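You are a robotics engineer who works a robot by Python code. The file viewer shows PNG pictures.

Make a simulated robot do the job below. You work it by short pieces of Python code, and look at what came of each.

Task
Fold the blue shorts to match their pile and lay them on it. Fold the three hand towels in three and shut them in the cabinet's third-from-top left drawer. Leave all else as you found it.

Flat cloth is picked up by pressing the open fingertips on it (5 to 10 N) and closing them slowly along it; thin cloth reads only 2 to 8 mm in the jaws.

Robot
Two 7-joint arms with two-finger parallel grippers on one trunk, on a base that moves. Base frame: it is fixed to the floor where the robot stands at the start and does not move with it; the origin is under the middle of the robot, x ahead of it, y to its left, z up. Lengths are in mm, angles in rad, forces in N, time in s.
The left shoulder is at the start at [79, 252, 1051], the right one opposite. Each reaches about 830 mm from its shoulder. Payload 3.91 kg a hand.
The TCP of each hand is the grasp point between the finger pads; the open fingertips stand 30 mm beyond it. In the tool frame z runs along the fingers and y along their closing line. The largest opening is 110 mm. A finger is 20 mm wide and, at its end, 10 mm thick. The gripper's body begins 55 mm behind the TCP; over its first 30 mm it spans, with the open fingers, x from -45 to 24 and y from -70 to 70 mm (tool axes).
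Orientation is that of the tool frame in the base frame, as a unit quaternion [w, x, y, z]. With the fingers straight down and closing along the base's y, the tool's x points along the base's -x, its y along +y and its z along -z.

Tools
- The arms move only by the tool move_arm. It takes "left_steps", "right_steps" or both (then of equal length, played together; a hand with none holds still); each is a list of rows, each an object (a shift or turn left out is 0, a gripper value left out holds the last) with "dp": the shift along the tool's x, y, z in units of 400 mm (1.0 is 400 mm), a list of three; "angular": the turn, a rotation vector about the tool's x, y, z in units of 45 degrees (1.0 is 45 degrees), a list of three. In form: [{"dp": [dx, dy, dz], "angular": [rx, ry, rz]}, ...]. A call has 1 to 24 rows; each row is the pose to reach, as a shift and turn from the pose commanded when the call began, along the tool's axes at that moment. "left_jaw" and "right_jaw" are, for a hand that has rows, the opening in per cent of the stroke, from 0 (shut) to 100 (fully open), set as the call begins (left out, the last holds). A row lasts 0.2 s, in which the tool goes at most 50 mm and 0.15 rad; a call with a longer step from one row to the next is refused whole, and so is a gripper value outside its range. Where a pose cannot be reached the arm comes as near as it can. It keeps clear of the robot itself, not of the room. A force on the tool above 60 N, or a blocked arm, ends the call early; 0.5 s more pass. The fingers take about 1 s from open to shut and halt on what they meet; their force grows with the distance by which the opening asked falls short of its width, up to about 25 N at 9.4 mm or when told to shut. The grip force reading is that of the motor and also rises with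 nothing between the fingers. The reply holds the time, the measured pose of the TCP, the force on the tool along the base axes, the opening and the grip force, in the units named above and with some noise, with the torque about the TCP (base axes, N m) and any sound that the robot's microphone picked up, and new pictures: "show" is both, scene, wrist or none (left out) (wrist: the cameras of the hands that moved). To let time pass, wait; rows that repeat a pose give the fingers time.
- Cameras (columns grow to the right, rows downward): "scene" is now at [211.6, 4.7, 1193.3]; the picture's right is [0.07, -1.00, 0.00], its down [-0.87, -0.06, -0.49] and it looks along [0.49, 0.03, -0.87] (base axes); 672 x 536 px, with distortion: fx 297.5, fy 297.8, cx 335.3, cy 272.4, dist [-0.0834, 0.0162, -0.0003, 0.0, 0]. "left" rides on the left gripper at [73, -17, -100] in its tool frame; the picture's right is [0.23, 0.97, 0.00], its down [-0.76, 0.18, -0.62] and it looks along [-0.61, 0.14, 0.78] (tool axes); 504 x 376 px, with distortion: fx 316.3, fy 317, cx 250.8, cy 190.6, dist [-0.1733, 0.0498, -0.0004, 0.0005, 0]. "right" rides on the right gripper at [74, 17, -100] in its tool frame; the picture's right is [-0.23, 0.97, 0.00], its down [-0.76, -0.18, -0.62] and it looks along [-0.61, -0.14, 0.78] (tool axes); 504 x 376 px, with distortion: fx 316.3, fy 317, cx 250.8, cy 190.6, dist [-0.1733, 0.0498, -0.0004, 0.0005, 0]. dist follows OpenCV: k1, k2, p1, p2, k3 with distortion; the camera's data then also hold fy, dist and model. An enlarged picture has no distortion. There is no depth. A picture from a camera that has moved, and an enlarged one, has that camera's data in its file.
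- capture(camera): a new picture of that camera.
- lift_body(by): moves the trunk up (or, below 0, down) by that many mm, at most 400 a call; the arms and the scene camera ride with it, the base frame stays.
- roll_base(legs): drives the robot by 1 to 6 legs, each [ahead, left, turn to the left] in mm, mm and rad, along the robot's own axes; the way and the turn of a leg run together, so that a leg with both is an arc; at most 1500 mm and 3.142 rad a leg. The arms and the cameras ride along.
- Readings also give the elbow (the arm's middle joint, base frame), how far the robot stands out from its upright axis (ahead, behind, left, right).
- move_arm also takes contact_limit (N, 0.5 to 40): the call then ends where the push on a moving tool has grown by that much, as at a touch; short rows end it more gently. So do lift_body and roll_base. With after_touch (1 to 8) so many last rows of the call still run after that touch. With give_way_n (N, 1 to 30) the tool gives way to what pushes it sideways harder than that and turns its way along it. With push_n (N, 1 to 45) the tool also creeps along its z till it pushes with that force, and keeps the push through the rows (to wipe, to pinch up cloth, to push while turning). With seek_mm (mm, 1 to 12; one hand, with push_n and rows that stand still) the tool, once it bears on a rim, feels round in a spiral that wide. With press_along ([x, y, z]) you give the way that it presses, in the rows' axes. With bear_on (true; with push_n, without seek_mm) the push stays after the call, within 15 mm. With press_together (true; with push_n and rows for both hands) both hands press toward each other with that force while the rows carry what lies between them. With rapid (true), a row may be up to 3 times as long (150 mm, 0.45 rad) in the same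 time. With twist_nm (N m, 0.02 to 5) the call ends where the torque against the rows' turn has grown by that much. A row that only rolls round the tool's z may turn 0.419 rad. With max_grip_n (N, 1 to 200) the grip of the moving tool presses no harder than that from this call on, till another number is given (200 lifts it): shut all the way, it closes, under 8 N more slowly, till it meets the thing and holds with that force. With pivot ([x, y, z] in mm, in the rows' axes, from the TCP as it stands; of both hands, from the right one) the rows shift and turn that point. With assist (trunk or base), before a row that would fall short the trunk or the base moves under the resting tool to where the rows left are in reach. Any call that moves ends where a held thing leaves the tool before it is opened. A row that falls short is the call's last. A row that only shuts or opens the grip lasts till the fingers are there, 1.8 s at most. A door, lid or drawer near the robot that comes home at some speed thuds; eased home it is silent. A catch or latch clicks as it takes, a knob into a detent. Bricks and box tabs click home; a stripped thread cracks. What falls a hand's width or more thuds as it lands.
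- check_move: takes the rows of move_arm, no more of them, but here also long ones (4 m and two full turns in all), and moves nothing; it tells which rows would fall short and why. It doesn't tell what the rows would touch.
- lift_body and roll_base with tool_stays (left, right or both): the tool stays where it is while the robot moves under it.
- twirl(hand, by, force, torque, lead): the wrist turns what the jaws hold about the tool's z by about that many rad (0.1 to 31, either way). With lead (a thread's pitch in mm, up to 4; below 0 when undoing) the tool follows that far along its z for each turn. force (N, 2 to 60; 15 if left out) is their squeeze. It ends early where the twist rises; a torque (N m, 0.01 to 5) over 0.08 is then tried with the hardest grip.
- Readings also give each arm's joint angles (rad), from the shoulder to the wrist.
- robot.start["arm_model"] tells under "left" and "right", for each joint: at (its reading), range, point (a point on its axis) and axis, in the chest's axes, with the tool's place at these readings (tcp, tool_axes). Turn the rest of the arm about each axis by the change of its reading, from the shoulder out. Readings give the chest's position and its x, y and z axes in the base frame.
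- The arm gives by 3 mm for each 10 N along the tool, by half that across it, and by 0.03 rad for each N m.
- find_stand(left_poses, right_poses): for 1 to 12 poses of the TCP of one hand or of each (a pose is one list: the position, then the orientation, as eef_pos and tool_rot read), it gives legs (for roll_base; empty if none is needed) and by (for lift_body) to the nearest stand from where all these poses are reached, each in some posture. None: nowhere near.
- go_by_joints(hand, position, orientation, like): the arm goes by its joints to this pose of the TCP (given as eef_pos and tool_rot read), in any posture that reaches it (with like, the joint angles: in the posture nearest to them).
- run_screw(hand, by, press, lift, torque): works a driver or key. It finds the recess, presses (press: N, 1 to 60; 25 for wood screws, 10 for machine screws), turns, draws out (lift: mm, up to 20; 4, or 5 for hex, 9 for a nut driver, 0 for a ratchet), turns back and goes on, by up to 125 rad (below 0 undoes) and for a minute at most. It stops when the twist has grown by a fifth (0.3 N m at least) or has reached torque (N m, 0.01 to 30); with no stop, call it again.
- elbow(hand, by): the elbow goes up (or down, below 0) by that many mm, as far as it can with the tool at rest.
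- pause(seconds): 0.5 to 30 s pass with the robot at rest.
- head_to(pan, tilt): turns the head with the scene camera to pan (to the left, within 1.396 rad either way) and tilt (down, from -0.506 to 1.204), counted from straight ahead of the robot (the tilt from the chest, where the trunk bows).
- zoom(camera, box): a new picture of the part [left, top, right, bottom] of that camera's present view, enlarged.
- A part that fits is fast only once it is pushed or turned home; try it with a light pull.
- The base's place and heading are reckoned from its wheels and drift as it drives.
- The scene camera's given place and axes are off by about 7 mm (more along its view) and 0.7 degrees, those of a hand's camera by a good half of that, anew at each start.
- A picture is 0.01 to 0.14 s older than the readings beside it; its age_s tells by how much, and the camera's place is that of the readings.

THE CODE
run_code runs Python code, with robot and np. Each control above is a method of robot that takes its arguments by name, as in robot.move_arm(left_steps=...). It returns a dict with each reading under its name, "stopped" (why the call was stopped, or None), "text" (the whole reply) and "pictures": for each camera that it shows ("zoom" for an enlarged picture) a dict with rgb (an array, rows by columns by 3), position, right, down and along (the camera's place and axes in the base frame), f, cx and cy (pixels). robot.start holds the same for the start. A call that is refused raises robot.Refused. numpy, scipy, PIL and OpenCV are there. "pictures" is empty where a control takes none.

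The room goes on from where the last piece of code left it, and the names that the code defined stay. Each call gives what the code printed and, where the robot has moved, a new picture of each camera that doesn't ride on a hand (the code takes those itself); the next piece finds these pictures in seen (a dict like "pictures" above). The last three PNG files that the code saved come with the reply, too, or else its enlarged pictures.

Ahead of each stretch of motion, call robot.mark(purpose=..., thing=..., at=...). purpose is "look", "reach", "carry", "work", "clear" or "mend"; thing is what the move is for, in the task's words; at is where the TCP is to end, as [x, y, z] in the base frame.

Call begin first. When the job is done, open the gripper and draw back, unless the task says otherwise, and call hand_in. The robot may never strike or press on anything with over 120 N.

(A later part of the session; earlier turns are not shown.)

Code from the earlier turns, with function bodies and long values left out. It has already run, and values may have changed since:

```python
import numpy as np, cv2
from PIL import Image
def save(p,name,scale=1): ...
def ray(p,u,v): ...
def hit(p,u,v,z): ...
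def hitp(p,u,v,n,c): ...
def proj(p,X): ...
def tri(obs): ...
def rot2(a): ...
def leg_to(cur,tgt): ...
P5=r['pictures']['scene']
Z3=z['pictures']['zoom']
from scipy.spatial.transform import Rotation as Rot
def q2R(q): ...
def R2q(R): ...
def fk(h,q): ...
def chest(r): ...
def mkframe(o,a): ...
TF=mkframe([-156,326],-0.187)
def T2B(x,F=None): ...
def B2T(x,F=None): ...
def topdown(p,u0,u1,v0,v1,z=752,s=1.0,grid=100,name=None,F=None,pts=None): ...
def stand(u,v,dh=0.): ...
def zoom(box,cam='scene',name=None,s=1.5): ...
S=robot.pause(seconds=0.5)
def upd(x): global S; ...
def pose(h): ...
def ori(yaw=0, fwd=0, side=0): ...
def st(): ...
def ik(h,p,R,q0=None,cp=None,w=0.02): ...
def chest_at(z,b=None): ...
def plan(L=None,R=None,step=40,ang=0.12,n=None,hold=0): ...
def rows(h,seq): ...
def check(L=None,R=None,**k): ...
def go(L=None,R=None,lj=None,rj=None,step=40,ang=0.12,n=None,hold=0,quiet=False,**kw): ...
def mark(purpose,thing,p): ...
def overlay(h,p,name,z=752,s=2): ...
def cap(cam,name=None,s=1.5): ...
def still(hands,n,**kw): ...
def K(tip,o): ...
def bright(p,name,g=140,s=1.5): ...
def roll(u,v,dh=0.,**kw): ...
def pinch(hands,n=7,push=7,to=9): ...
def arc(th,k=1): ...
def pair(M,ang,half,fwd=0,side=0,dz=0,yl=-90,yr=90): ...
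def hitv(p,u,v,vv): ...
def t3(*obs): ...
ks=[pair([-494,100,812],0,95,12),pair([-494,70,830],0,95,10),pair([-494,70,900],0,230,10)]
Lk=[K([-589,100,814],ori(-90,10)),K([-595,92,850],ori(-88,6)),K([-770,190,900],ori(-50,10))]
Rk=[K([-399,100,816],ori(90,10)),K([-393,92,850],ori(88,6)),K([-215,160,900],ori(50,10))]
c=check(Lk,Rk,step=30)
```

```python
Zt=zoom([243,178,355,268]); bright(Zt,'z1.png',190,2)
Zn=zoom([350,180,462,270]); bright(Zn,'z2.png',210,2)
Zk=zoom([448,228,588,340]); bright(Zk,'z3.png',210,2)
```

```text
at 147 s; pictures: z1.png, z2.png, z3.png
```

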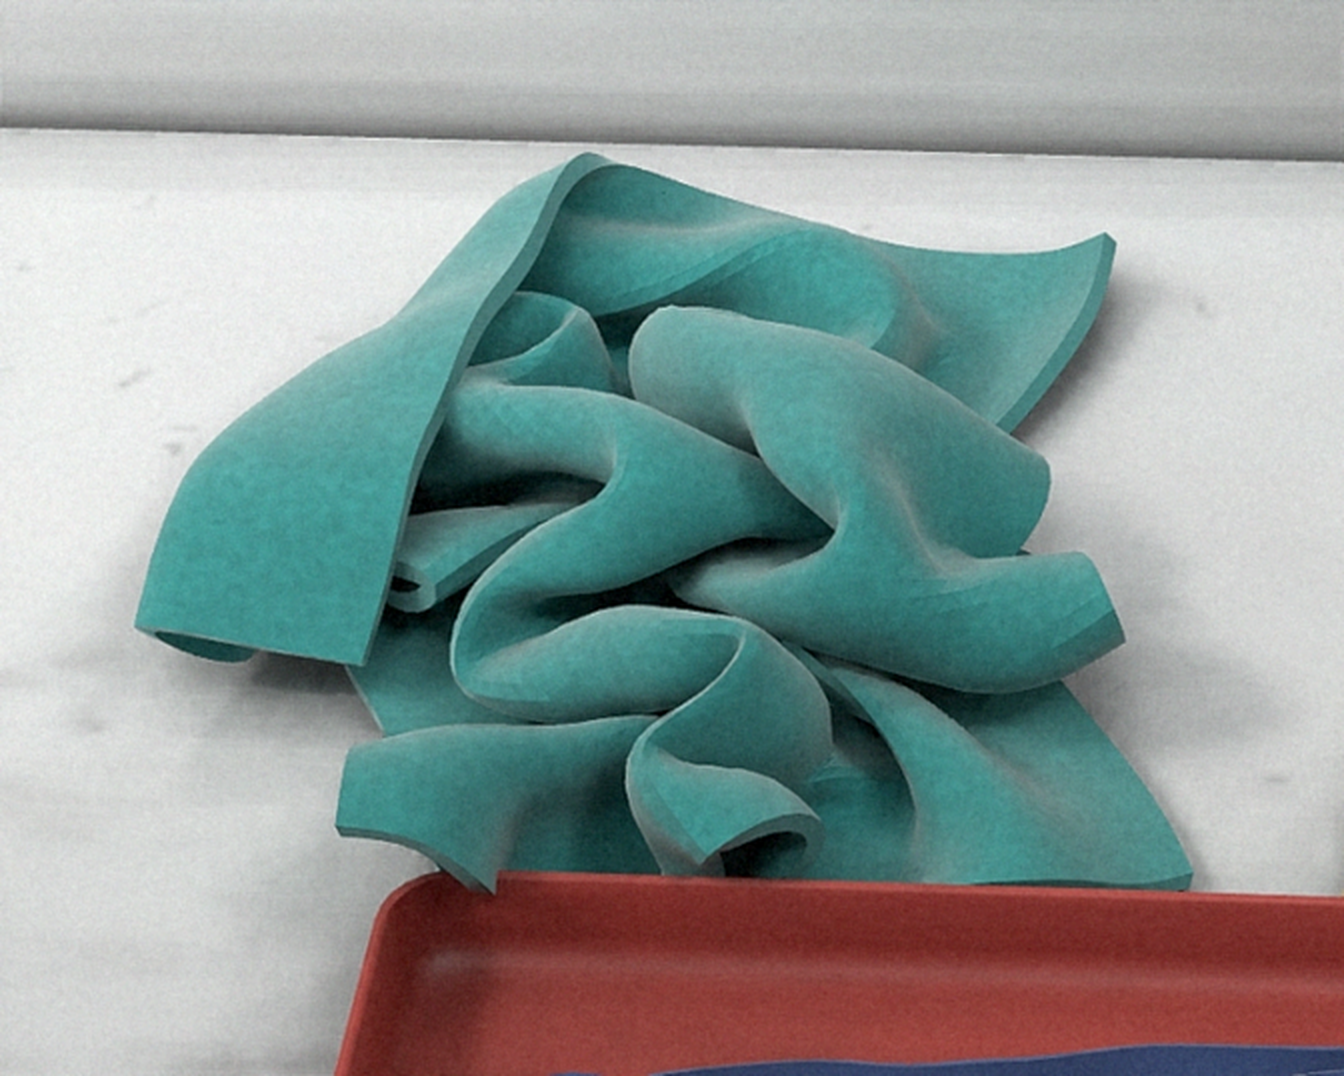

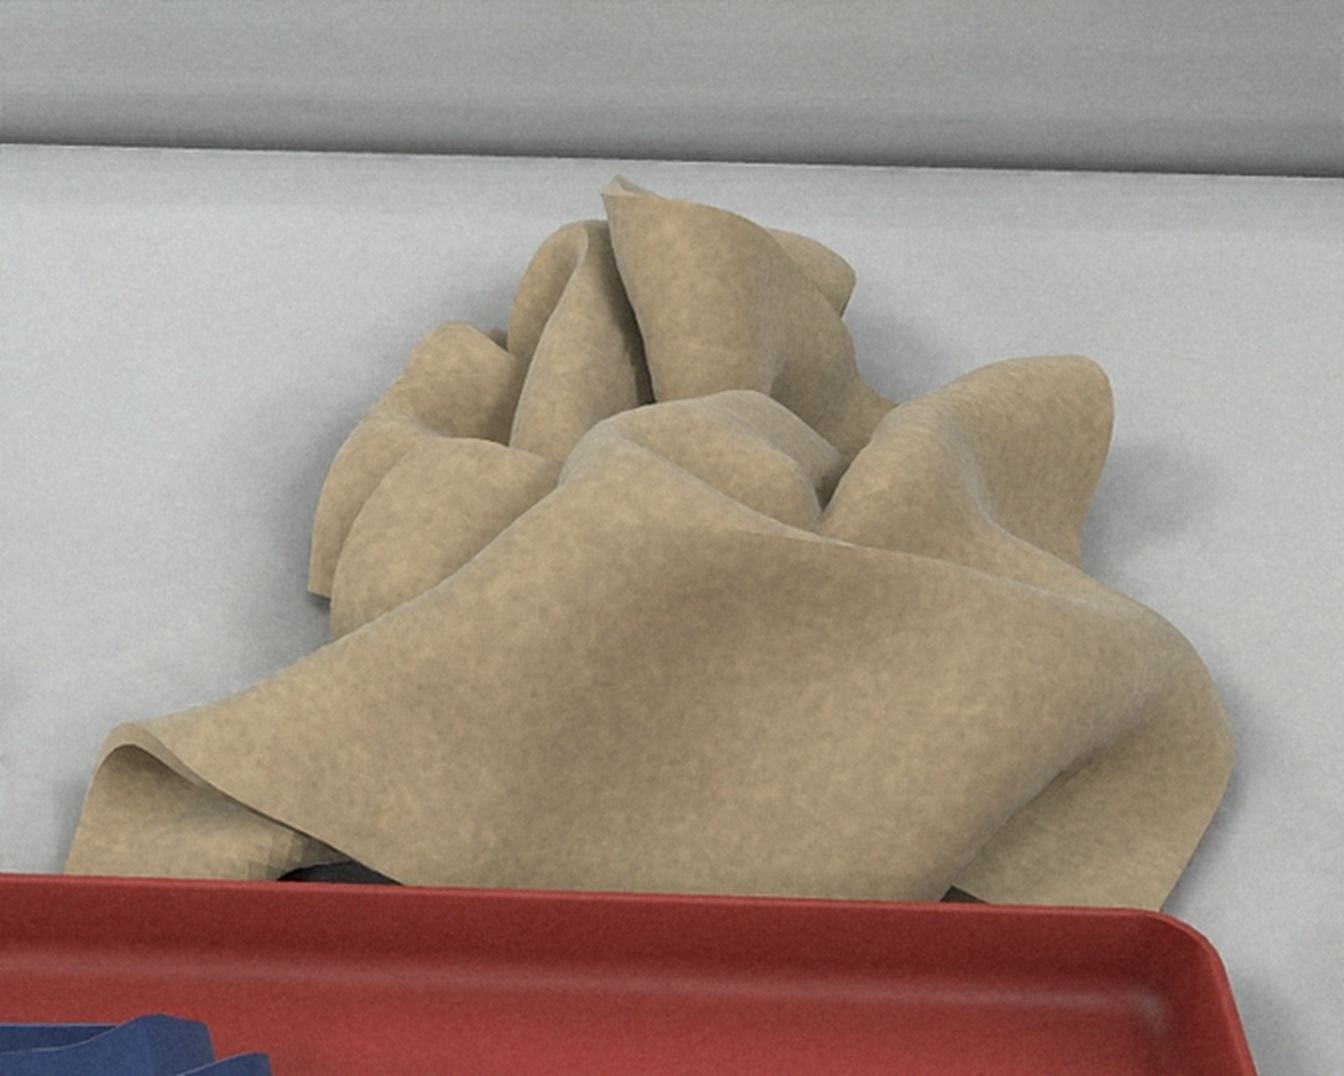

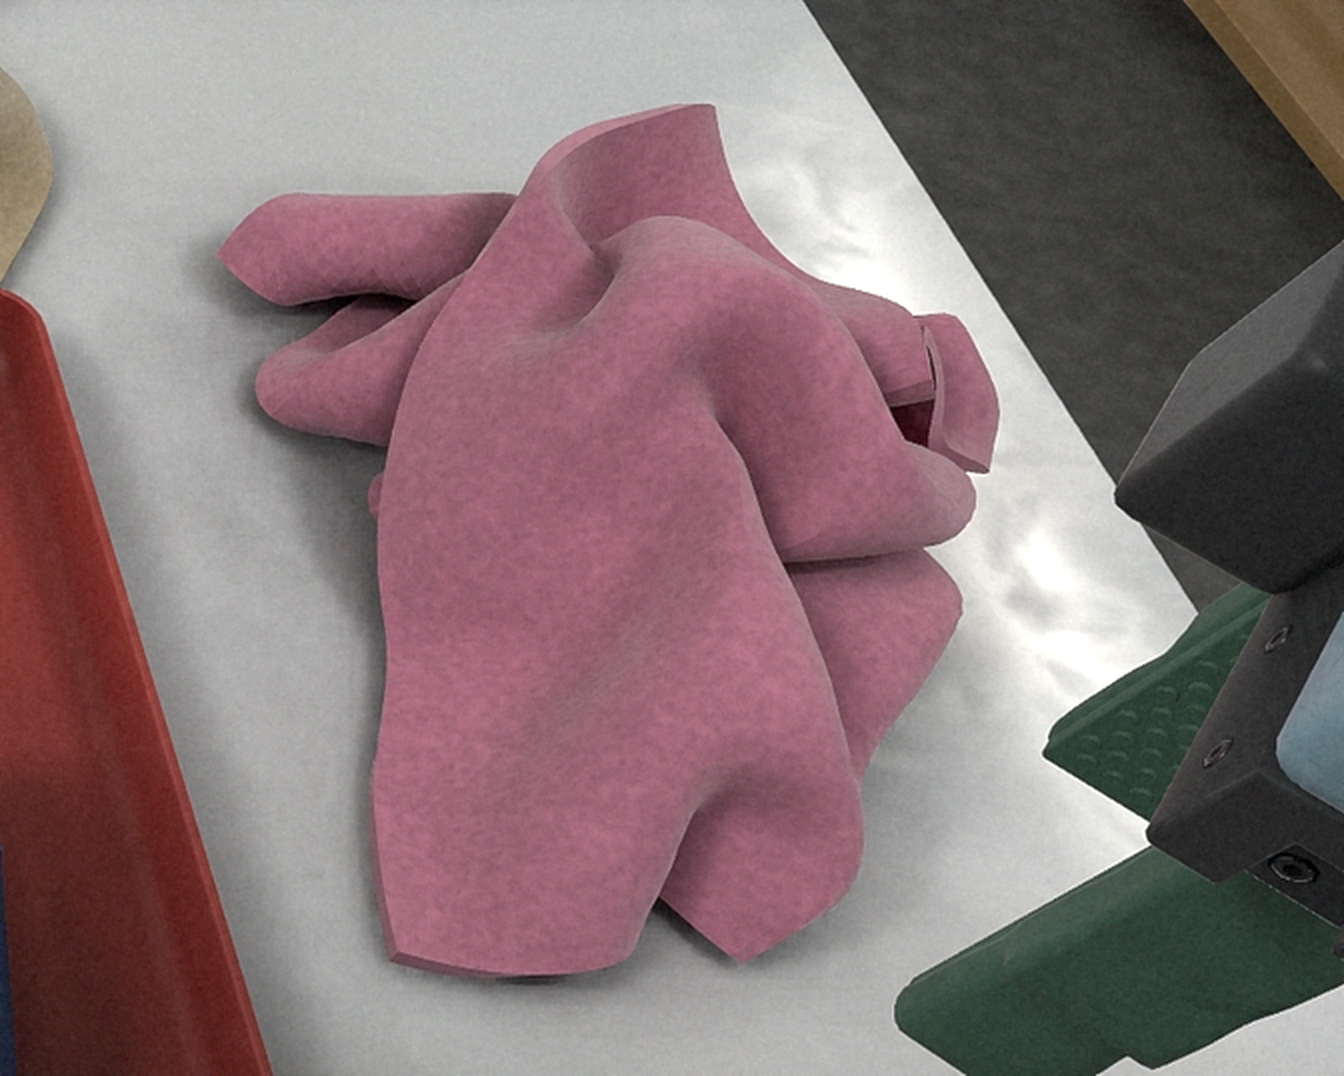

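```python
def drawf(p,name,s=2,hands=('left','right')):
    im=cv2.resize(p['rgb'],None,fx=s,fy=s,interpolation=cv2.INTER_CUBIC)
    for h in hands:
        tp,R=pose(h); g=S[h+'_finger_gap']/2
        for sg in (1,-1):
            c=np.array([tp+R@np.array([x,sg*y,30]) for x,y in ((-10,g),(10,g),(10,g+10),(-10,g+10))])
            cv2.polylines(im,[((proj(p,T2B(c))+.5)*s-.5).round().astype('i4')],True,(255,255,0),1)
    Image.fromarray(im).save(name)
Za=zoom([120,255,232,345]); drawf(Za,'z1.png',1.5); Zb=zoom([510,270,622,360]); drawf(Zb,'z2.png',1.5)
# register the early view on the tray corners
def shifted(p,d): 
    q=dict(p); q['position']=np.array(p['position'])+TF['R']@np.array(d); return q
P=cap('scene')
print(B2T(hit(Z3,525/1.5,425/1.5,776)),B2T(hit(P,451,257,776)),B2T(hit(Z3,195/1.5,760/1.5,776)),B2T(hit(P,497,432,776)))
```

```text
[-258.9  404.1  776. ] [-280.3  402.3  776. ] [-260.1   48.7  776. ] [-282.2   45.1  776. ]
at 147 s; pictures: z1.png, z2.png
```

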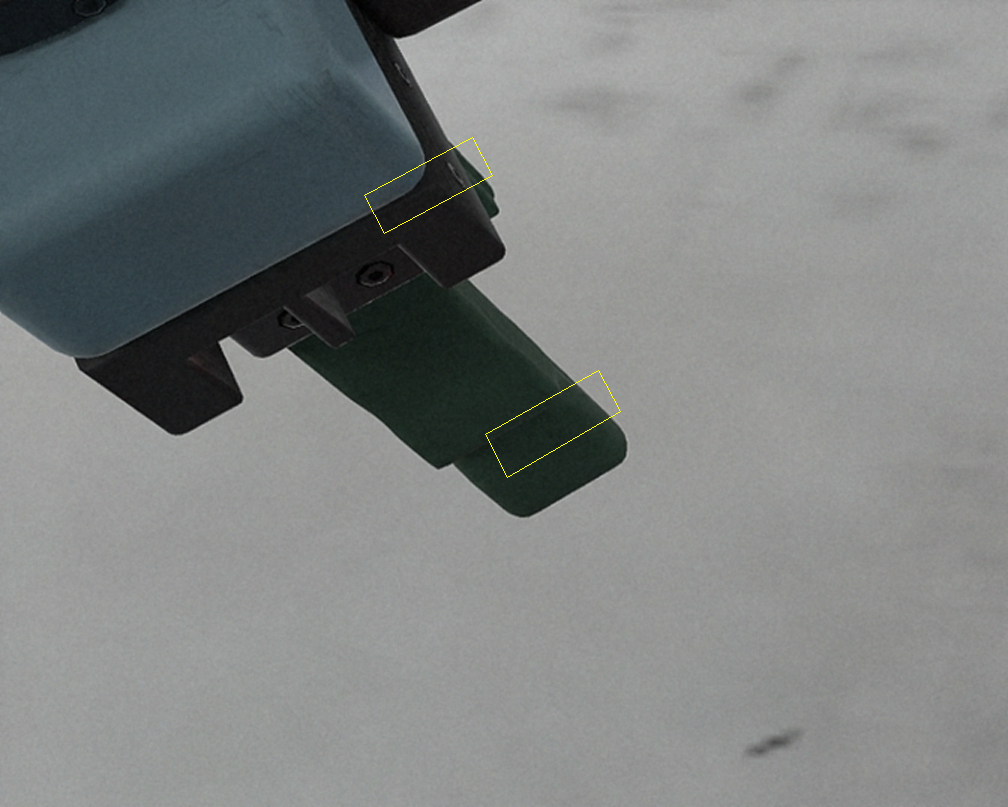

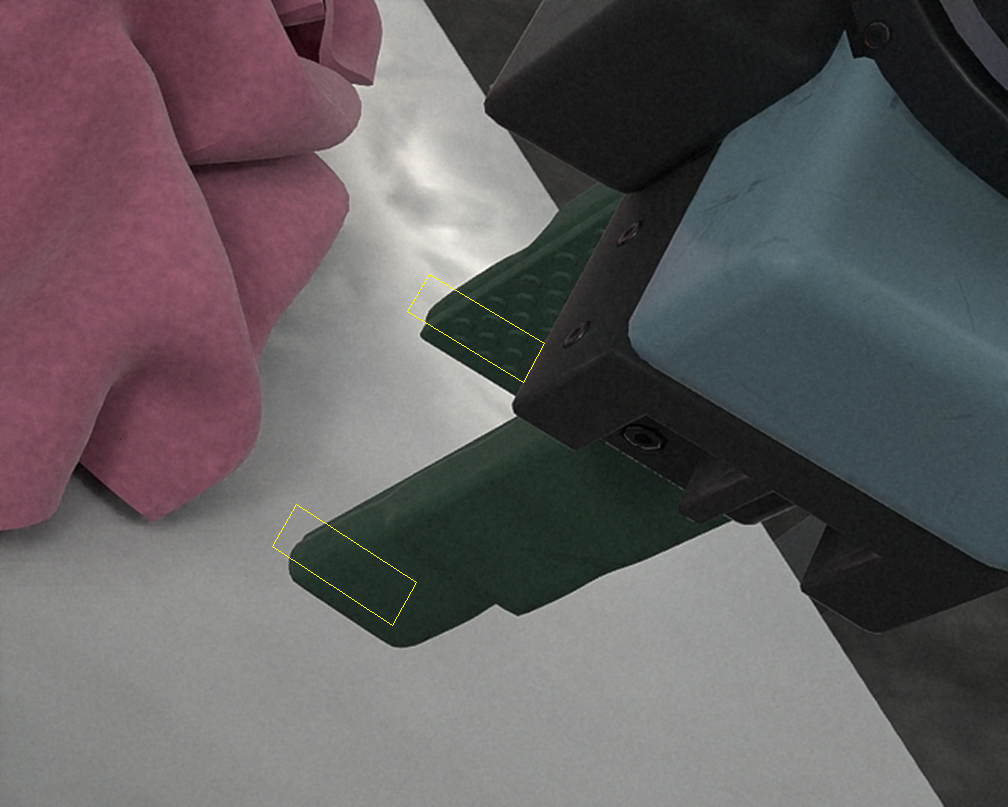

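```python
COR=dict(scene=(1.1/297,4.0/297),left=(4.5/316,7.5/316),right=(4/316,6/316))
def fix(p,cam,par=None):
    par=par or p; a,b=COR[cam]
    w=b*np.array(par['right'])-a*np.array(par['down'])
    Rm=Rot.from_rotvec(w).as_matrix(); q=dict(p)
    for k in ('right','down','along'): q[k]=Rm@np.array(p[k])
    return q
def cap(cam,name=None,s=1.5):
    p=fix(robot.capture(camera=cam)['pictures'][cam],cam)
    if name: save(p,name,s)
    return p
def zoom(box,cam='scene',name=None,s=1.5):
    par=robot.capture(camera=cam)['pictures'][cam]
    z=fix(robot.zoom(camera=cam,box=[float(b) for b in box])['pictures']['zoom'],cam,par)
    if name: save(z,name,s)
    return z
Za=zoom([120,255,232,345]); drawf(Za,'z1.png',1.0)
Zk=zoom([448,228,588,340]); P=cap('scene')
Z3c=fix(Z3,'scene',P5)
d=(B2T(hit(P,451,257,776))+B2T(hit(P,497,432,776))-B2T(hit(Z3c,525/1.5,425/1.5,776))-B2T(hit(Z3c,195/1.5,760/1.5,776)))/2; print(d)
Z3s=shifted(Z3c,d)
print('A',t3((Zk,395/2,960/2),(Z3s,452/1.5,640/1.5)))
print('B',t3((Zk,712/2,105/2),(Z3s,843/1.5,480/1.5)))
print('c2',t3((Zk,740/2,962/2),(Z3s,572/1.5,702/1.5)))
print('c3',t3((Zk,988/2,470/2),(Z3s,852/1.5,645/1.5)))
print('edge',[B2T(hit(Zk,u/2,v/2,z)) for u,v,z in ((372,790,762),(378,540,780),(420,350,795),(540,160,810))])
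topdown(Zk,-300,0,180,520,z=770,s=3,grid=50,name='a.png')
HR=cap('right','right.png',2)
```

```text
[-9.4 -6.7  0. ]
A (array([-232.7,  237. ,  752.4]), [0.4, 0.4])
B (array([-102.3,  466.1,  802. ]), [0.4, 0.4])
c2 (array([-159.7,  239.7,  753.8]), [0.2, 0.2])
c3 (array([-56.8, 371.7, 768.3]), [0.8, 0.8])
edge [array([-229.9,  275. ,  762. ]), array([-218.2,  332.8,  780. ]), array([-199.9,  380.5,  795. ]), array([-160.2,  433.7,  810. ])]
at 147 s; pictures: z1.png, a.png, right.png
```

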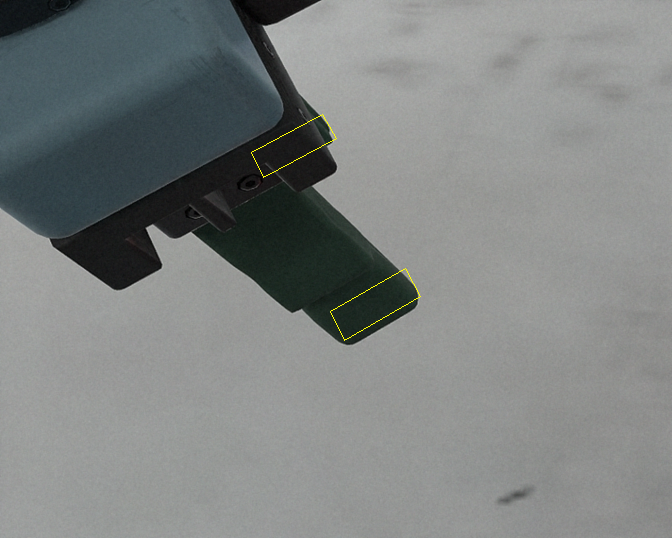

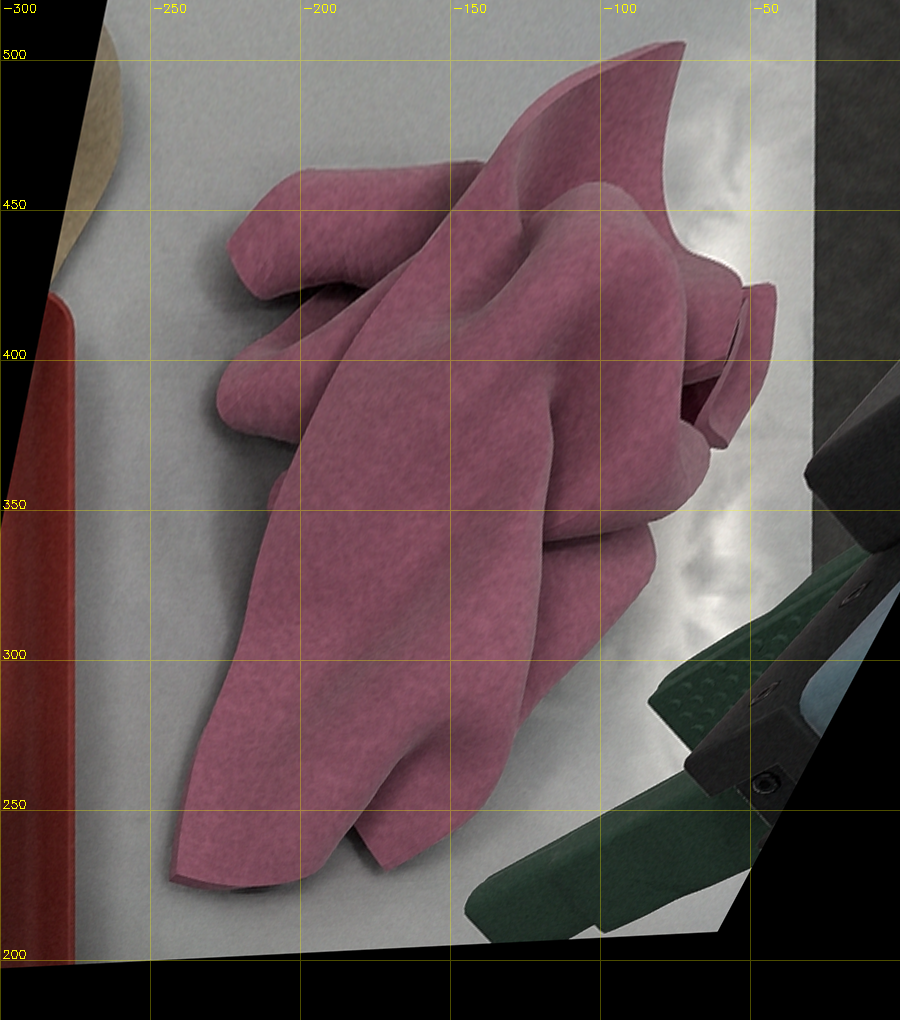

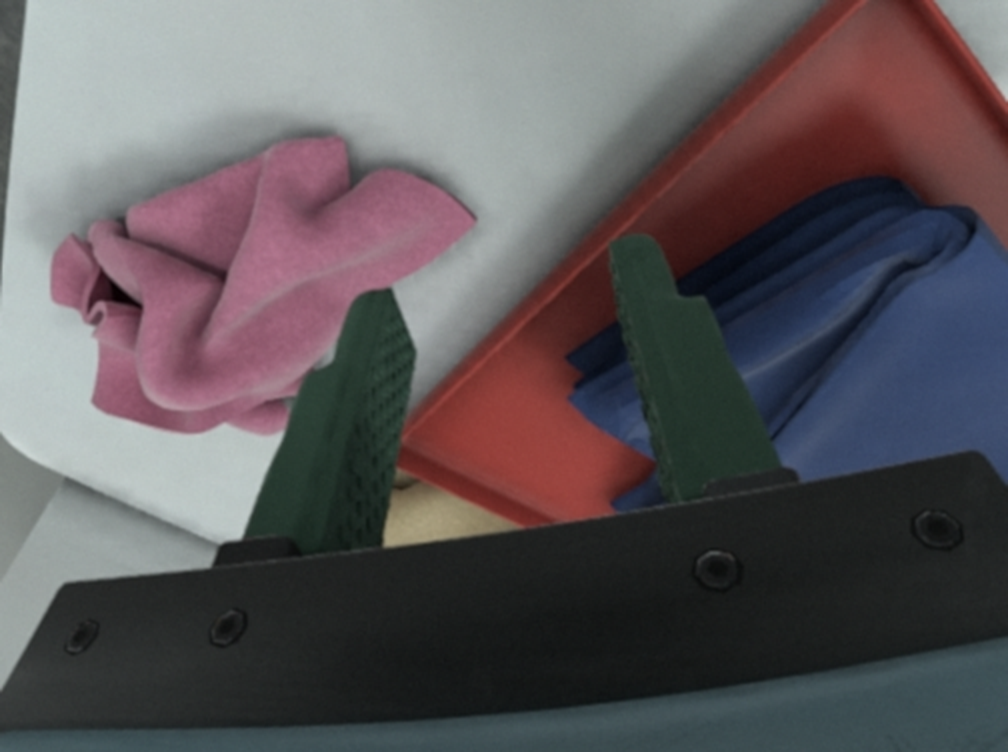

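```python
HC=dict(left=(np.array([73,-17,-100.]),np.array([[.23,.97,0],[-.76,.18,-.62],[-.61,.14,.78]])),right=(np.array([74,17,-100.]),np.array([[-.23,.97,0],[-.76,-.18,-.62],[-.61,-.14,.78]])))
def vcam(h,p,R):
    o,Ax=HC[h]; Rb=TF['R']@R
    return fix(dict(position=T2B(p)+Rb@o,right=Rb@Ax[0],down=Rb@Ax[1],along=Rb@Ax[2],f=316.3,fy=317,cx=250.8,cy=190.6,dist=np.array([-.1733,.0498,-.0004,.0005,0])),h)
c1=vcam('left',[-1405.9,89.1,816.1],ori(-97)); c2=vcam('left',[-1391.3,124.4,1140.1],ori(-92,24)); c3=vcam('right',[-959.6,127.4,1000.4],ori(88,20)); c4=vcam('left',[-1401.7,88.6,781.5],ori(-97))
for z in (0,100,200,300,400):
    print(z,[B2T(hit(c,u,v,z))[:2]-[-1132.7,-283] for c,u,v in ((c1,91,35),(c1,77,87),(c1,102,194),(c2,10,80),(c2,3,140),(c3,490,46))])
print(t3((c1,77,87),(c4,62,92)),t3((c1,102,194),(c4,90,202)))
print('leg',B2T(hit(P,456,487,0)),B2T(hit(P,96,460,0)))
```

```text
0 [array([-151.9,  -86.6]), array([   7.5, -157.8]), array([ 430. , -146.8]), array([108.2,  43.4]), array([342.1, -31.1]), array([-105.2,   76.4])]
100 [array([-173.3,  -37.4]), array([ -31.3, -100.8]), array([345.1, -91. ]), array([72.3, 68.7]), array([287.1,   0.3]), array([-72.9, 102.3])]
200 [array([-194.7,   11.8]), array([-70.1, -43.8]), array([260.2, -35.3]), array([36.3, 94. ]), array([232. ,  31.7]), array([-40.5, 128.2])]
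300 [array([-216.1,   61. ]), array([-108.9,   13.1]), array([175.3,  20.5]), array([  0.4, 119.3]), array([177. ,  63.1]), array([ -8.2, 154. ])]
400 [array([-237.4,  110.2]), array([-147.6,   70.1]), array([90.4, 76.3]), array([-35.5, 144.6]), array([122. ,  94.5]), array([ 24.1, 179.9])]
(array([-1341.7,  -124.8,   555.1]), [1.2, 1.2]) (array([-1168. ,  -128.3,   543.5]), [3.9, 3.9])
leg [-98.2  61.3   0. ] [-1429.4    57.      0. ]
at 147 s; pictures: none, as the robot has not moved
```

```python
mark('reach','pink hand towel',[-218,255,830])
roll(-295,-282,0)
Lk=[K([-380,215,880],ori(-28,5)),K([-219,254,805],ori(-4,0))]
Rk=[K([-50,300,895],ori(85,14)),K([-122,440,850],ori(120,22))]
c=check(Lk,Rk)
if 'every row is in reach' in c['text']:
    go(Lk,Rk,lj=38,rj=36)
    HL=cap('left'); overlay('left',HL,'left.png',z=753); HR=cap('right'); overlay('right',HR,'right.png',z=795)
```

```text
rows 11 every row is in reach
TEXT ["left joints allow a turn about the tool's z of: [4.014, -1.92]", "right joints allow a turn about the tool's z of: [5.061, -1.745]"]
left tcp [-218.3  253.5  835.4] tip [-218.4  253.6  805.4] z [  -0.    0. -100.] x [  -8. -100.   -0.] gap 41.5 gf 0.1 F [-0.1 -0.3  0.1] q [1.99, -0.049, -1.564, 1.18, 1.449, -1.536, 1.152]
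right tcp [-121.3  428.3  877.8] tip [-121.4  439.5  850. ] z [ -0.  37. -93.] x [86. 47. 19.] gap 40.0 gf 0.0 F [ 0.3 -0.3  0.2] q [1.983, 0.403, -1.414, 1.152, 1.159, -1.335, -1.337]
t 152.4 stopped None base [-289.5 -282.5] 0.007 chest [-291.1 -223.2 1091.2] pitch 0.542 out [750.0, 310.0, 310.0, 430.0]
at 152 s; pictures: scene, left.png, right.png
```

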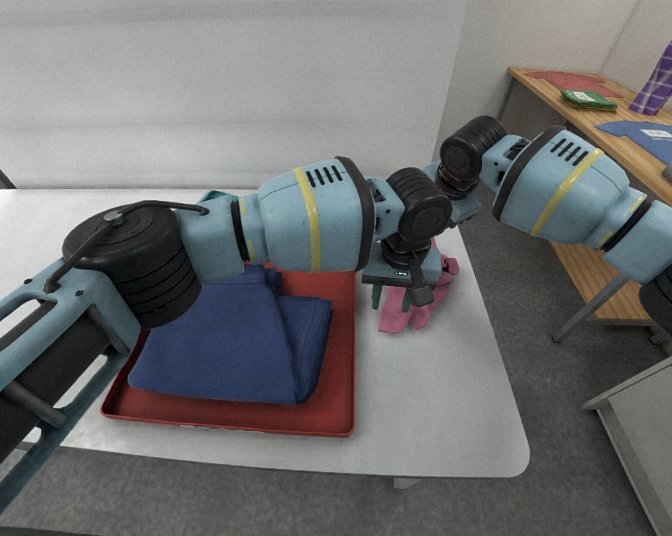

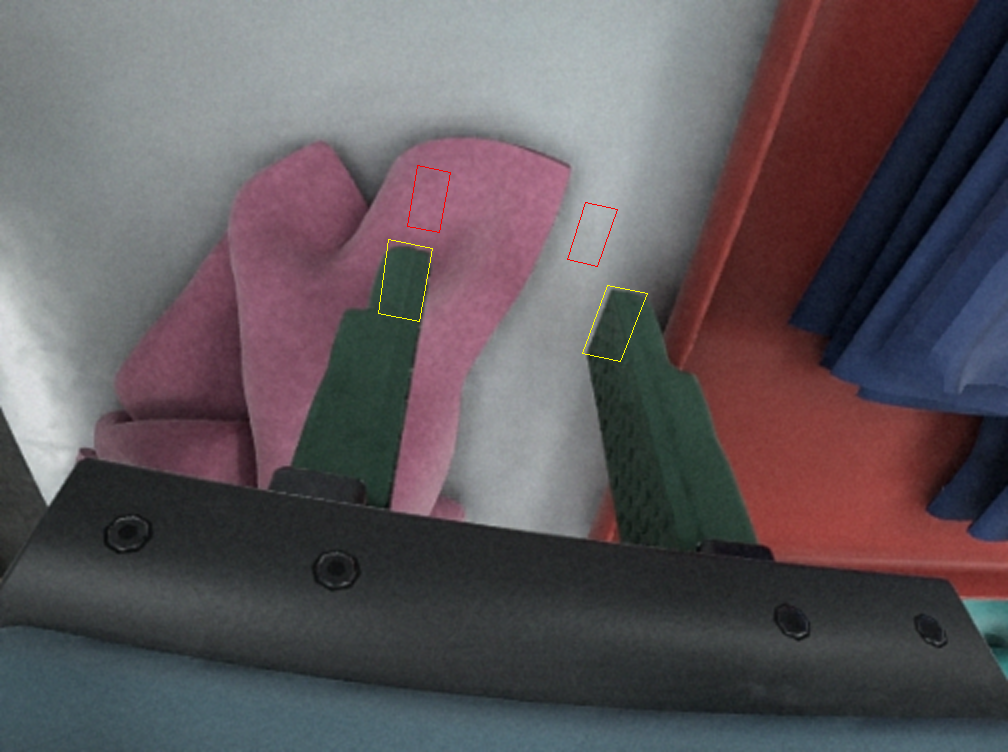

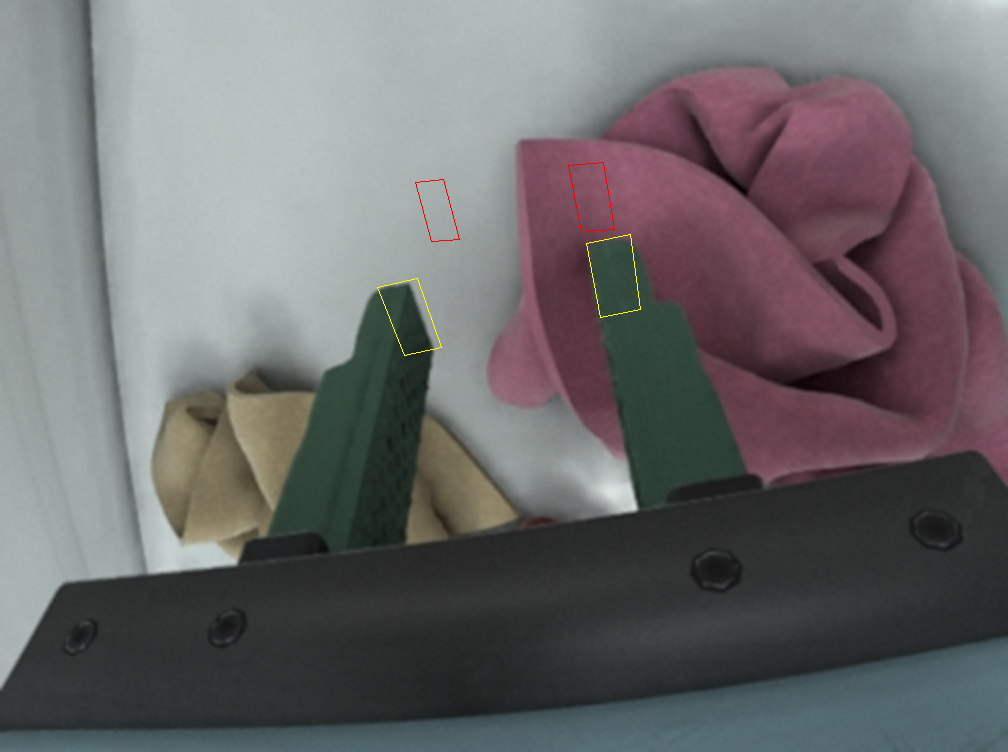

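```python
print('B',t3((HR,520/2,141/2),(Zk,712/2,105/2)),t3((HR,520/2,141/2),(Z3s,843/1.5,480/1.5)))
print('edge',[B2T(hit(HR,u/2,v/2,z)) for u,v,z in ((522,220,803),(532,310,805),(565,395,806))])
print('side',[B2T(hit(HR,u/2,v/2,z)) for u,v,z in ((610,141,790),(700,165,785),(610,141,780),(700,165,775))])
print('A',B2T(hit(HL,570/2,166/2,753)))
```

```text
B (array([-101.4,  464.4,  801.8]), [2.1, 2.1]) (array([-100.6,  462.1,  803.9]), [1.2, 1.2])
edge [array([-121.6,  454.1,  803. ]), array([-147.,  441.,  805.]), array([-170. ,  420.1,  806. ])]
side [array([-92.6, 439.8, 790. ]), array([-89.5, 413.1, 785. ]), array([-94.9, 441.4, 780. ]), array([-91.5, 413.2, 775. ])]
A [-233.3  235.3  753. ]
at 152 s; pictures: none, as the robot has not moved
```

```python
o=ori(117,22); E=np.array([-119,455,803.]); yf=o[:,1]*np.sign(o[1,1])
Rk=[(E-4*o[:,2]-6*yf,o)]; Lk=[K([-216,251,764],ori(-6,0,3))]
c=check(Lk,Rk)
if 'every row is in reach' in c['text']:
    mark('reach','pink hand towel',Lk[-1][0])
    go(Lk,Rk,step=22,quiet=True)
    still(['left'],6,push_n=7); st()
    HR=cap('right','right0.png',1.5)
    mark('work','pink hand towel',pose('left')[0])
    still(['left'],3,push_n=7,max_grip_n=7,left_jaw=9); print(S['left_finger_gap'])
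    still(['left','right'],2,max_grip_n=200,left_jaw=0,right_jaw=0); st()
    HL=cap('left','left.png',1.5);HR=cap('right','right.png',1.5)
```

```text
rows 2 every row is in reach
TEXT ["left joints allow a turn about the tool's z of: [4.014, -1.92]", "right joints allow a turn about the tool's z of: [4.887, -1.571]"]
left tcp [-216.4  251.4  780.9] tip [-214.8  251.5  750.9] z [   5.    1. -100.] x [ -10. -100.   -1.] gap 41.5 gf 0.2 F [-0.7  0.1  6.8] q [1.888, -0.033, -1.585, 1.173, 1.379, -1.424, 1.117]
right tcp [-116.3  448.2  804.9] tip [-116.2  459.5  777.1] z [  0.  38. -93.] x [89. 42. 17.] gap 39.8 gf 0.0 F [ 0.3 -0.   0.7] q [1.892, 0.326, -1.45, 0.955, 1.133, -1.183, -1.361]
t 155.1 stopped None base [-289.5 -282.5] 0.007 chest [-291.2 -223.2 1090.2] pitch 0.543 out [770.0, 310.0, 310.0, 400.0]
10.0
left tcp [-216.1  251.1  781.4] tip [-214.2  251.2  751.5] z [   6.    0. -100.] x [ -10. -100.   -1.] gap 6.0 gf 15.1 F [0.3 0.1 7.9] q [1.885, -0.03, -1.578, 1.176, 1.377, -1.424, 1.114]
right tcp [-116.4  448.5  804.8] tip [-116.4  459.7  777. ] z [  0.  38. -93.] x [89. 42. 17.] gap 2.7 gf 24.9 F [0.4 0.3 0. ] q [1.892, 0.326, -1.45, 0.953, 1.133, -1.182, -1.361]
t 159.6 stopped None base [-289.5 -282.5] 0.007 chest [-291.1 -223.2 1090.2] pitch 0.543 out [760.0, 310.0, 310.0, 400.0]
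at 160 s; pictures: scene, right0.png, left.png, right.png
```

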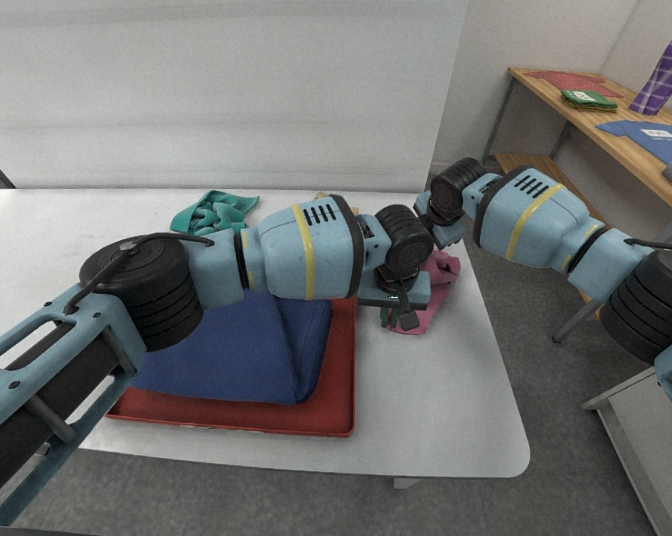

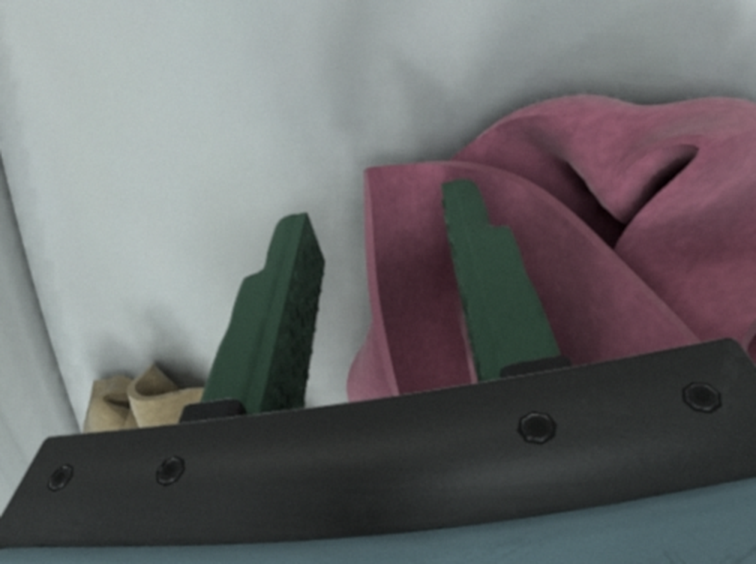

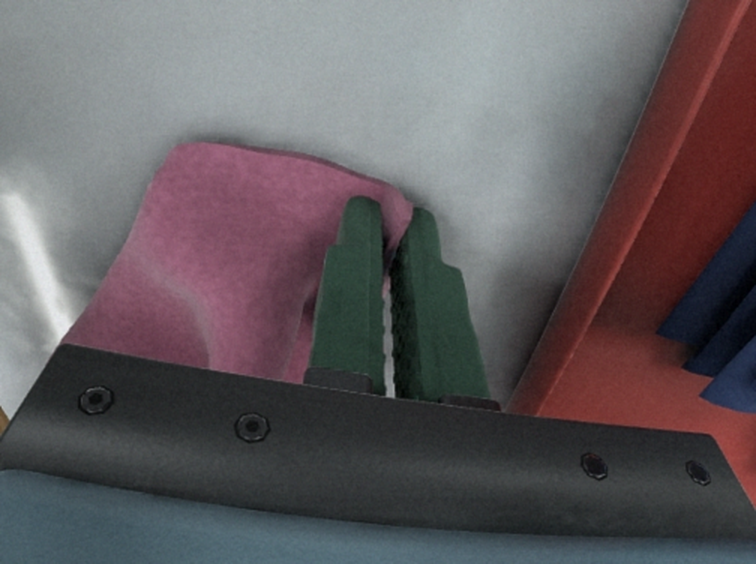

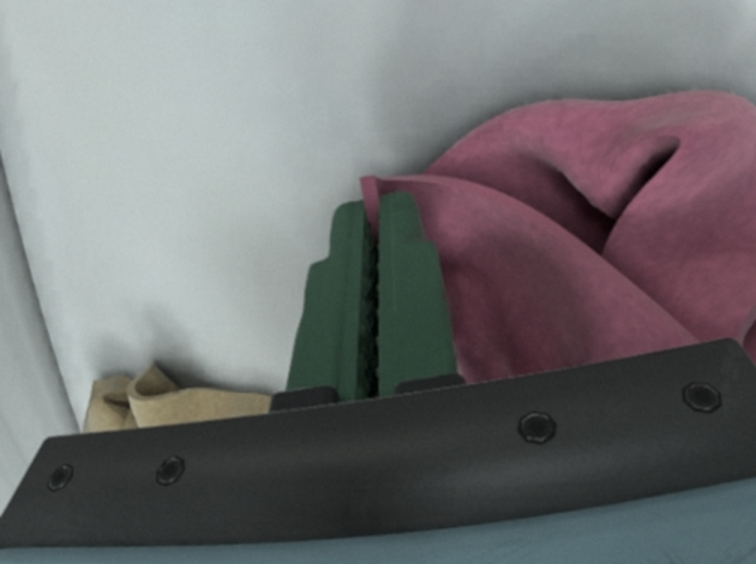

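```python
Lk=[K([-214,252,800],ori(-10,0,2)),K([-225,265,950],ori(-35,15)),K([-260,290,1130],ori(-70,38)),K([-290,300,1330],ori(-90,62))]
Rk=[K([-112,455,825],ori(117,22)),K([-85,440,960],ori(112,28)),K([-50,385,1130],ori(100,42)),K([-42,300,1330],ori(90,62))]
for a,b in zip(Lk,Rk): print(np.linalg.norm((a[0]+30*a[1][:,2])-(b[0]+30*b[1][:,2])))
c=check(Lk,Rk,step=35)
if 'every row is in reach' in c['text']:
    mark('carry','pink hand towel',Lk[-1][0])
    go(Lk,Rk,step=35)
    upd(robot.head_to(pan=-0.1,tilt=0.5))
    HL=cap('left','left.png',1.5);HR=cap('right','right.png',1.5)
```

```text
228.55633878761708
224.33234274174555
230.4886114323222
248.0
rows 18 left hand would fall short: row 17, 18 (row 17: the arm would meet the robot's body; short by 29.0 mm and 0.087 rad; the last pose is in reach with the trunk moved by 50.0 mm; with assist the robot looks for a place from which the rows are in reach)
at 160 s; pictures: scene
```

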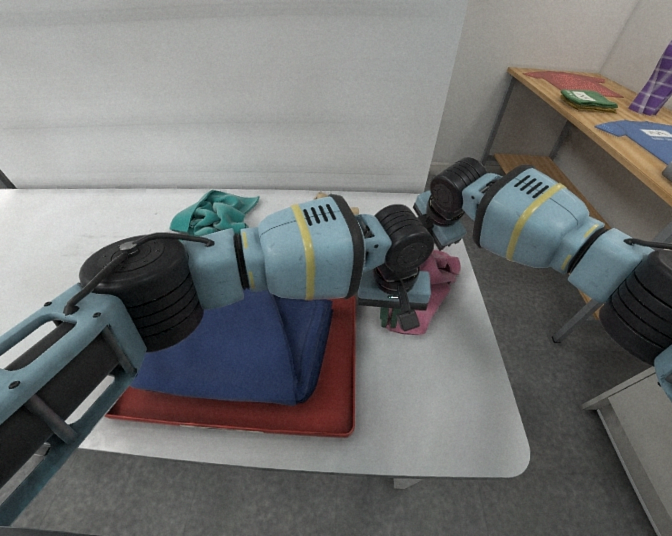

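```python
Lk=[K([-214,252,800],ori(-10,0,2)),K([-225,265,950],ori(-35,15)),K([-270,295,1130],ori(-70,38)),K([-345,320,1270],ori(-90,55)),K([-415,320,1345],ori(-90,62))]
Rk=[K([-112,455,825],ori(117,22)),K([-85,440,960],ori(112,28)),K([-55,385,1130],ori(100,42)),K([-100,330,1270],ori(90,55)),K([-165,320,1345],ori(90,62))]
c=check(Lk,Rk,step=35)
if 'every row is in reach' in c['text']:
    mark('carry','pink hand towel',Lk[-1][0])
    go(Lk,Rk,step=35)
    upd(robot.head_to(pan=0,tilt=0.5))
    HL=cap('left','left.png',1.5);HR=cap('right','right.png',1.5)
```

```text
rows 20 every row is in reach
TEXT ["left joints allow a turn about the tool's z of: [2.443, -3.84]", "right joints allow a turn about the tool's z of: [3.84, -2.443]"]
off target left [ 3.1  2.8 -2.8] 0.012
left tcp [-411.9  296.3 1356.3] tip [-411.8  322.7 1342. ] z [  0.  88. -48.] x [-100.    0.    1.] gap 4.2 gf 25.7 F [-0.1 -0.3 -0.1] q [2.745, 0.421, -1.276, 1.48, 1.162, -1.632, -0.592]
right tcp [-165.   294.2 1359.3] tip [-165.   320.7 1345.2] z [  0.  88. -47.] x [100.  -0.  -0.] gap 2.7 gf 24.9 F [-0.   0.2 -0.8] q [2.665, 0.408, -1.141, 1.494, 1.066, -1.712, -0.621]
t 164.1 stopped None base [-289.6 -282.5] 0.007 chest [-291.1 -222.7 1091.4] pitch 0.543 out [610.0, 310.0, 430.0, 440.0]
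at 166 s; pictures: scene, left.png, right.png
```

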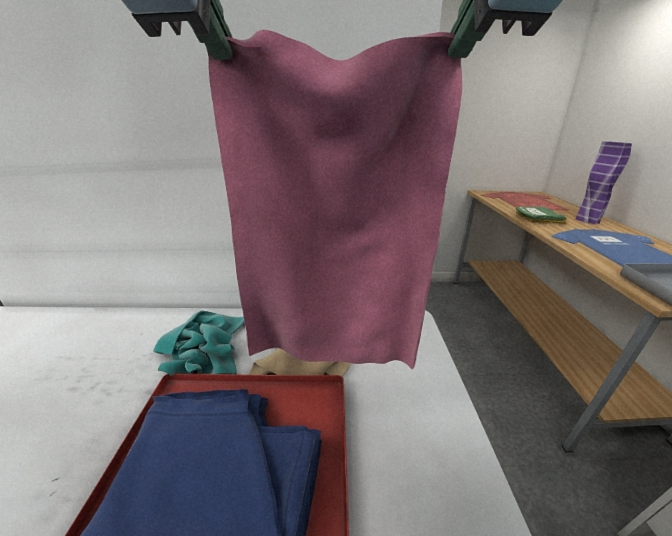

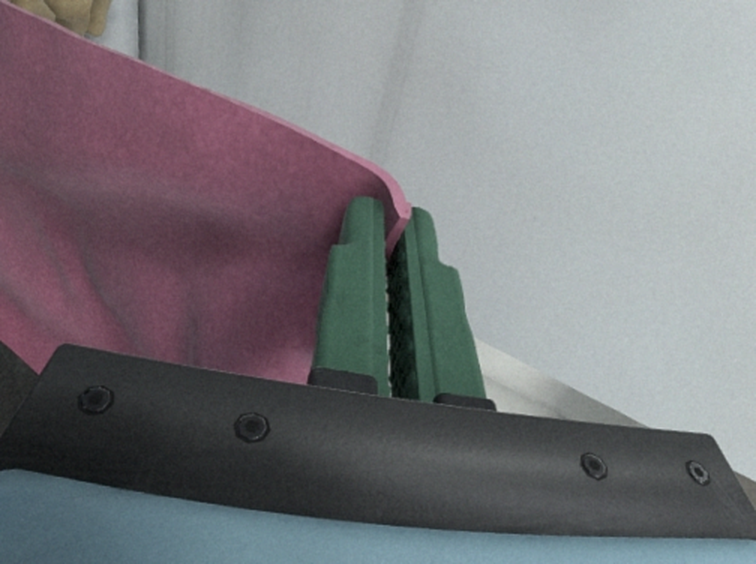

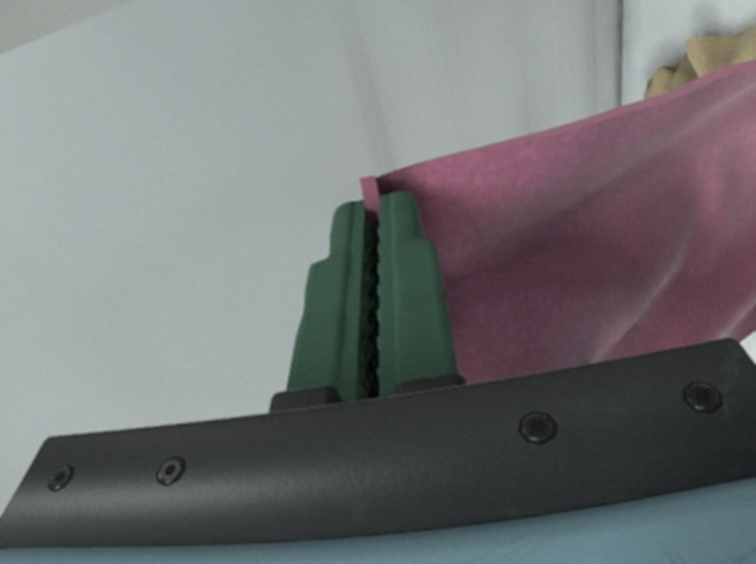

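```python
P=cap('scene')
for vv in (315,330,345):
    a=hitv(P,249,356,vv);b=hitv(P,414,368,vv);print(vv,a,b,np.linalg.norm(a-b),hitv(P,209,60,vv),hitv(P,461,60,vv),hitv(P,340,60,vv))
```

```text
315 [-435.2  315.   926.2] [-160.   315.   899.5] 276.5367440082924 [-424.2  315.  1332.7] [-161.1  315.  1332.1] [-287.3  315.  1329.9]
330 [-441.2  330.   911.9] [-154.5  330.   884.1] 287.95876589874985 [-429.7  330.  1335.1] [-155.7  330.  1334.5] [-287.2  330.  1332.2]
345 [-447.1  345.   897.5] [-149.1  345.   868.6] 299.3807877892073 [-435.2  345.  1337.6] [-150.4  345.  1336.9] [-287.   345.  1334.5]
at 168 s; pictures: none, as the robot has not moved
```

```python
mark('carry','pink hand towel',[-1085,296,1356])
roll(-960,-284,0); st()
U=-960
def tw(v,z,f,half=133,u=None): return pair([U if u is None else u,v,z],0,half,f)
ks=[tw(400,1290,56),tw(432,1215,48),tw(410,1180,44),tw(220,1035,25),tw(35,905,0)]
Lk=[k[0] for k in ks];Rk=[k[1] for k in ks]
c=check(Lk,Rk,step=30)
```

```text
left tcp [-1093.5   298.9  1356.7] tip [-1093.4   325.3  1342.4] z [  0.  88. -48.] x [-100.    1.    1.] gap 4.2 gf 25.0 F [-0.4 -0.1  0. ] q [2.747, 0.419, -1.276, 1.477, 1.162, -1.632, -0.592]
right tcp [-846.8  295.2 1358.8] tip [-846.6  321.7 1344.7] z [  1.  88. -47.] x [100.  -1.  -0.] gap 2.7 gf 25.1 F [-0.3  0.4 -0.6] q [2.663, 0.408, -1.141, 1.496, 1.066, -1.712, -0.621]
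t 173.7 stopped None base [-971.2 -274.4] -0.006 chest [-975.6 -221.  1091.3] pitch 0.542 out [610.0, 310.0, 440.0, 440.0]
rows 22 every row is in reach
at 174 s; pictures: scene
```

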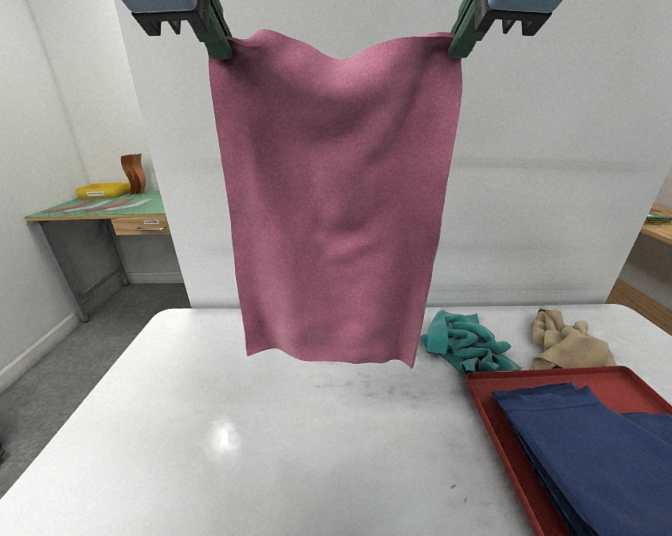

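```python
U=-970; HW=130
ks=[tw(400,1290,56,HW),tw(432,1215,48,HW),tw(410,1180,44,HW),tw(220,1035,25,HW),tw(40,905,0,HW)]
Lk=[k[0] for k in ks];Rk=[k[1] for k in ks]
mark('work','pink hand towel',Lk[-1][0])
go(Lk,Rk,step=30)
upd(robot.head_to(pan=0,tilt=0.9))
P=cap('scene'); topdown(P,-1250,-690,0,560,s=1.6,grid=50,name='a.png',z=754)
HL=cap('left','left.png',1.5);HR=cap('right','right.png',1.5)
```

```text
TEXT ["left joints allow a turn about the tool's z of: [3.142, -2.793]", "right joints allow a turn about the tool's z of: [2.793, -3.142]"]
left tcp [-1098.2    40.4   935.1] tip [-1098.2    40.6   905.1] z [  -0.    0. -100.] x [-100.   -0.    0.] gap 4.4 gf 25.4 F [ 0.2 -0.1 -0.3] q [2.122, 0.646, -1.408, 2.438, 1.702, -1.676, 0.239]
right tcp [-838.5   39.3  934.8] tip [-838.5   39.4  904.8] z [  -0.    0. -100.] x [100.   0.  -0.] gap 2.7 gf 24.9 F [-0.   0.2  0. ] q [2.093, 0.681, -1.377, 2.454, 1.7, -1.698, 0.201]
t 178.9 stopped None base [-971.  -274.5] -0.006 chest [-974.8 -221.1 1092.2] pitch 0.541 out [420.0, 310.0, 490.0, 510.0]
at 181 s; pictures: scene, a.png, left.png, right.png
```

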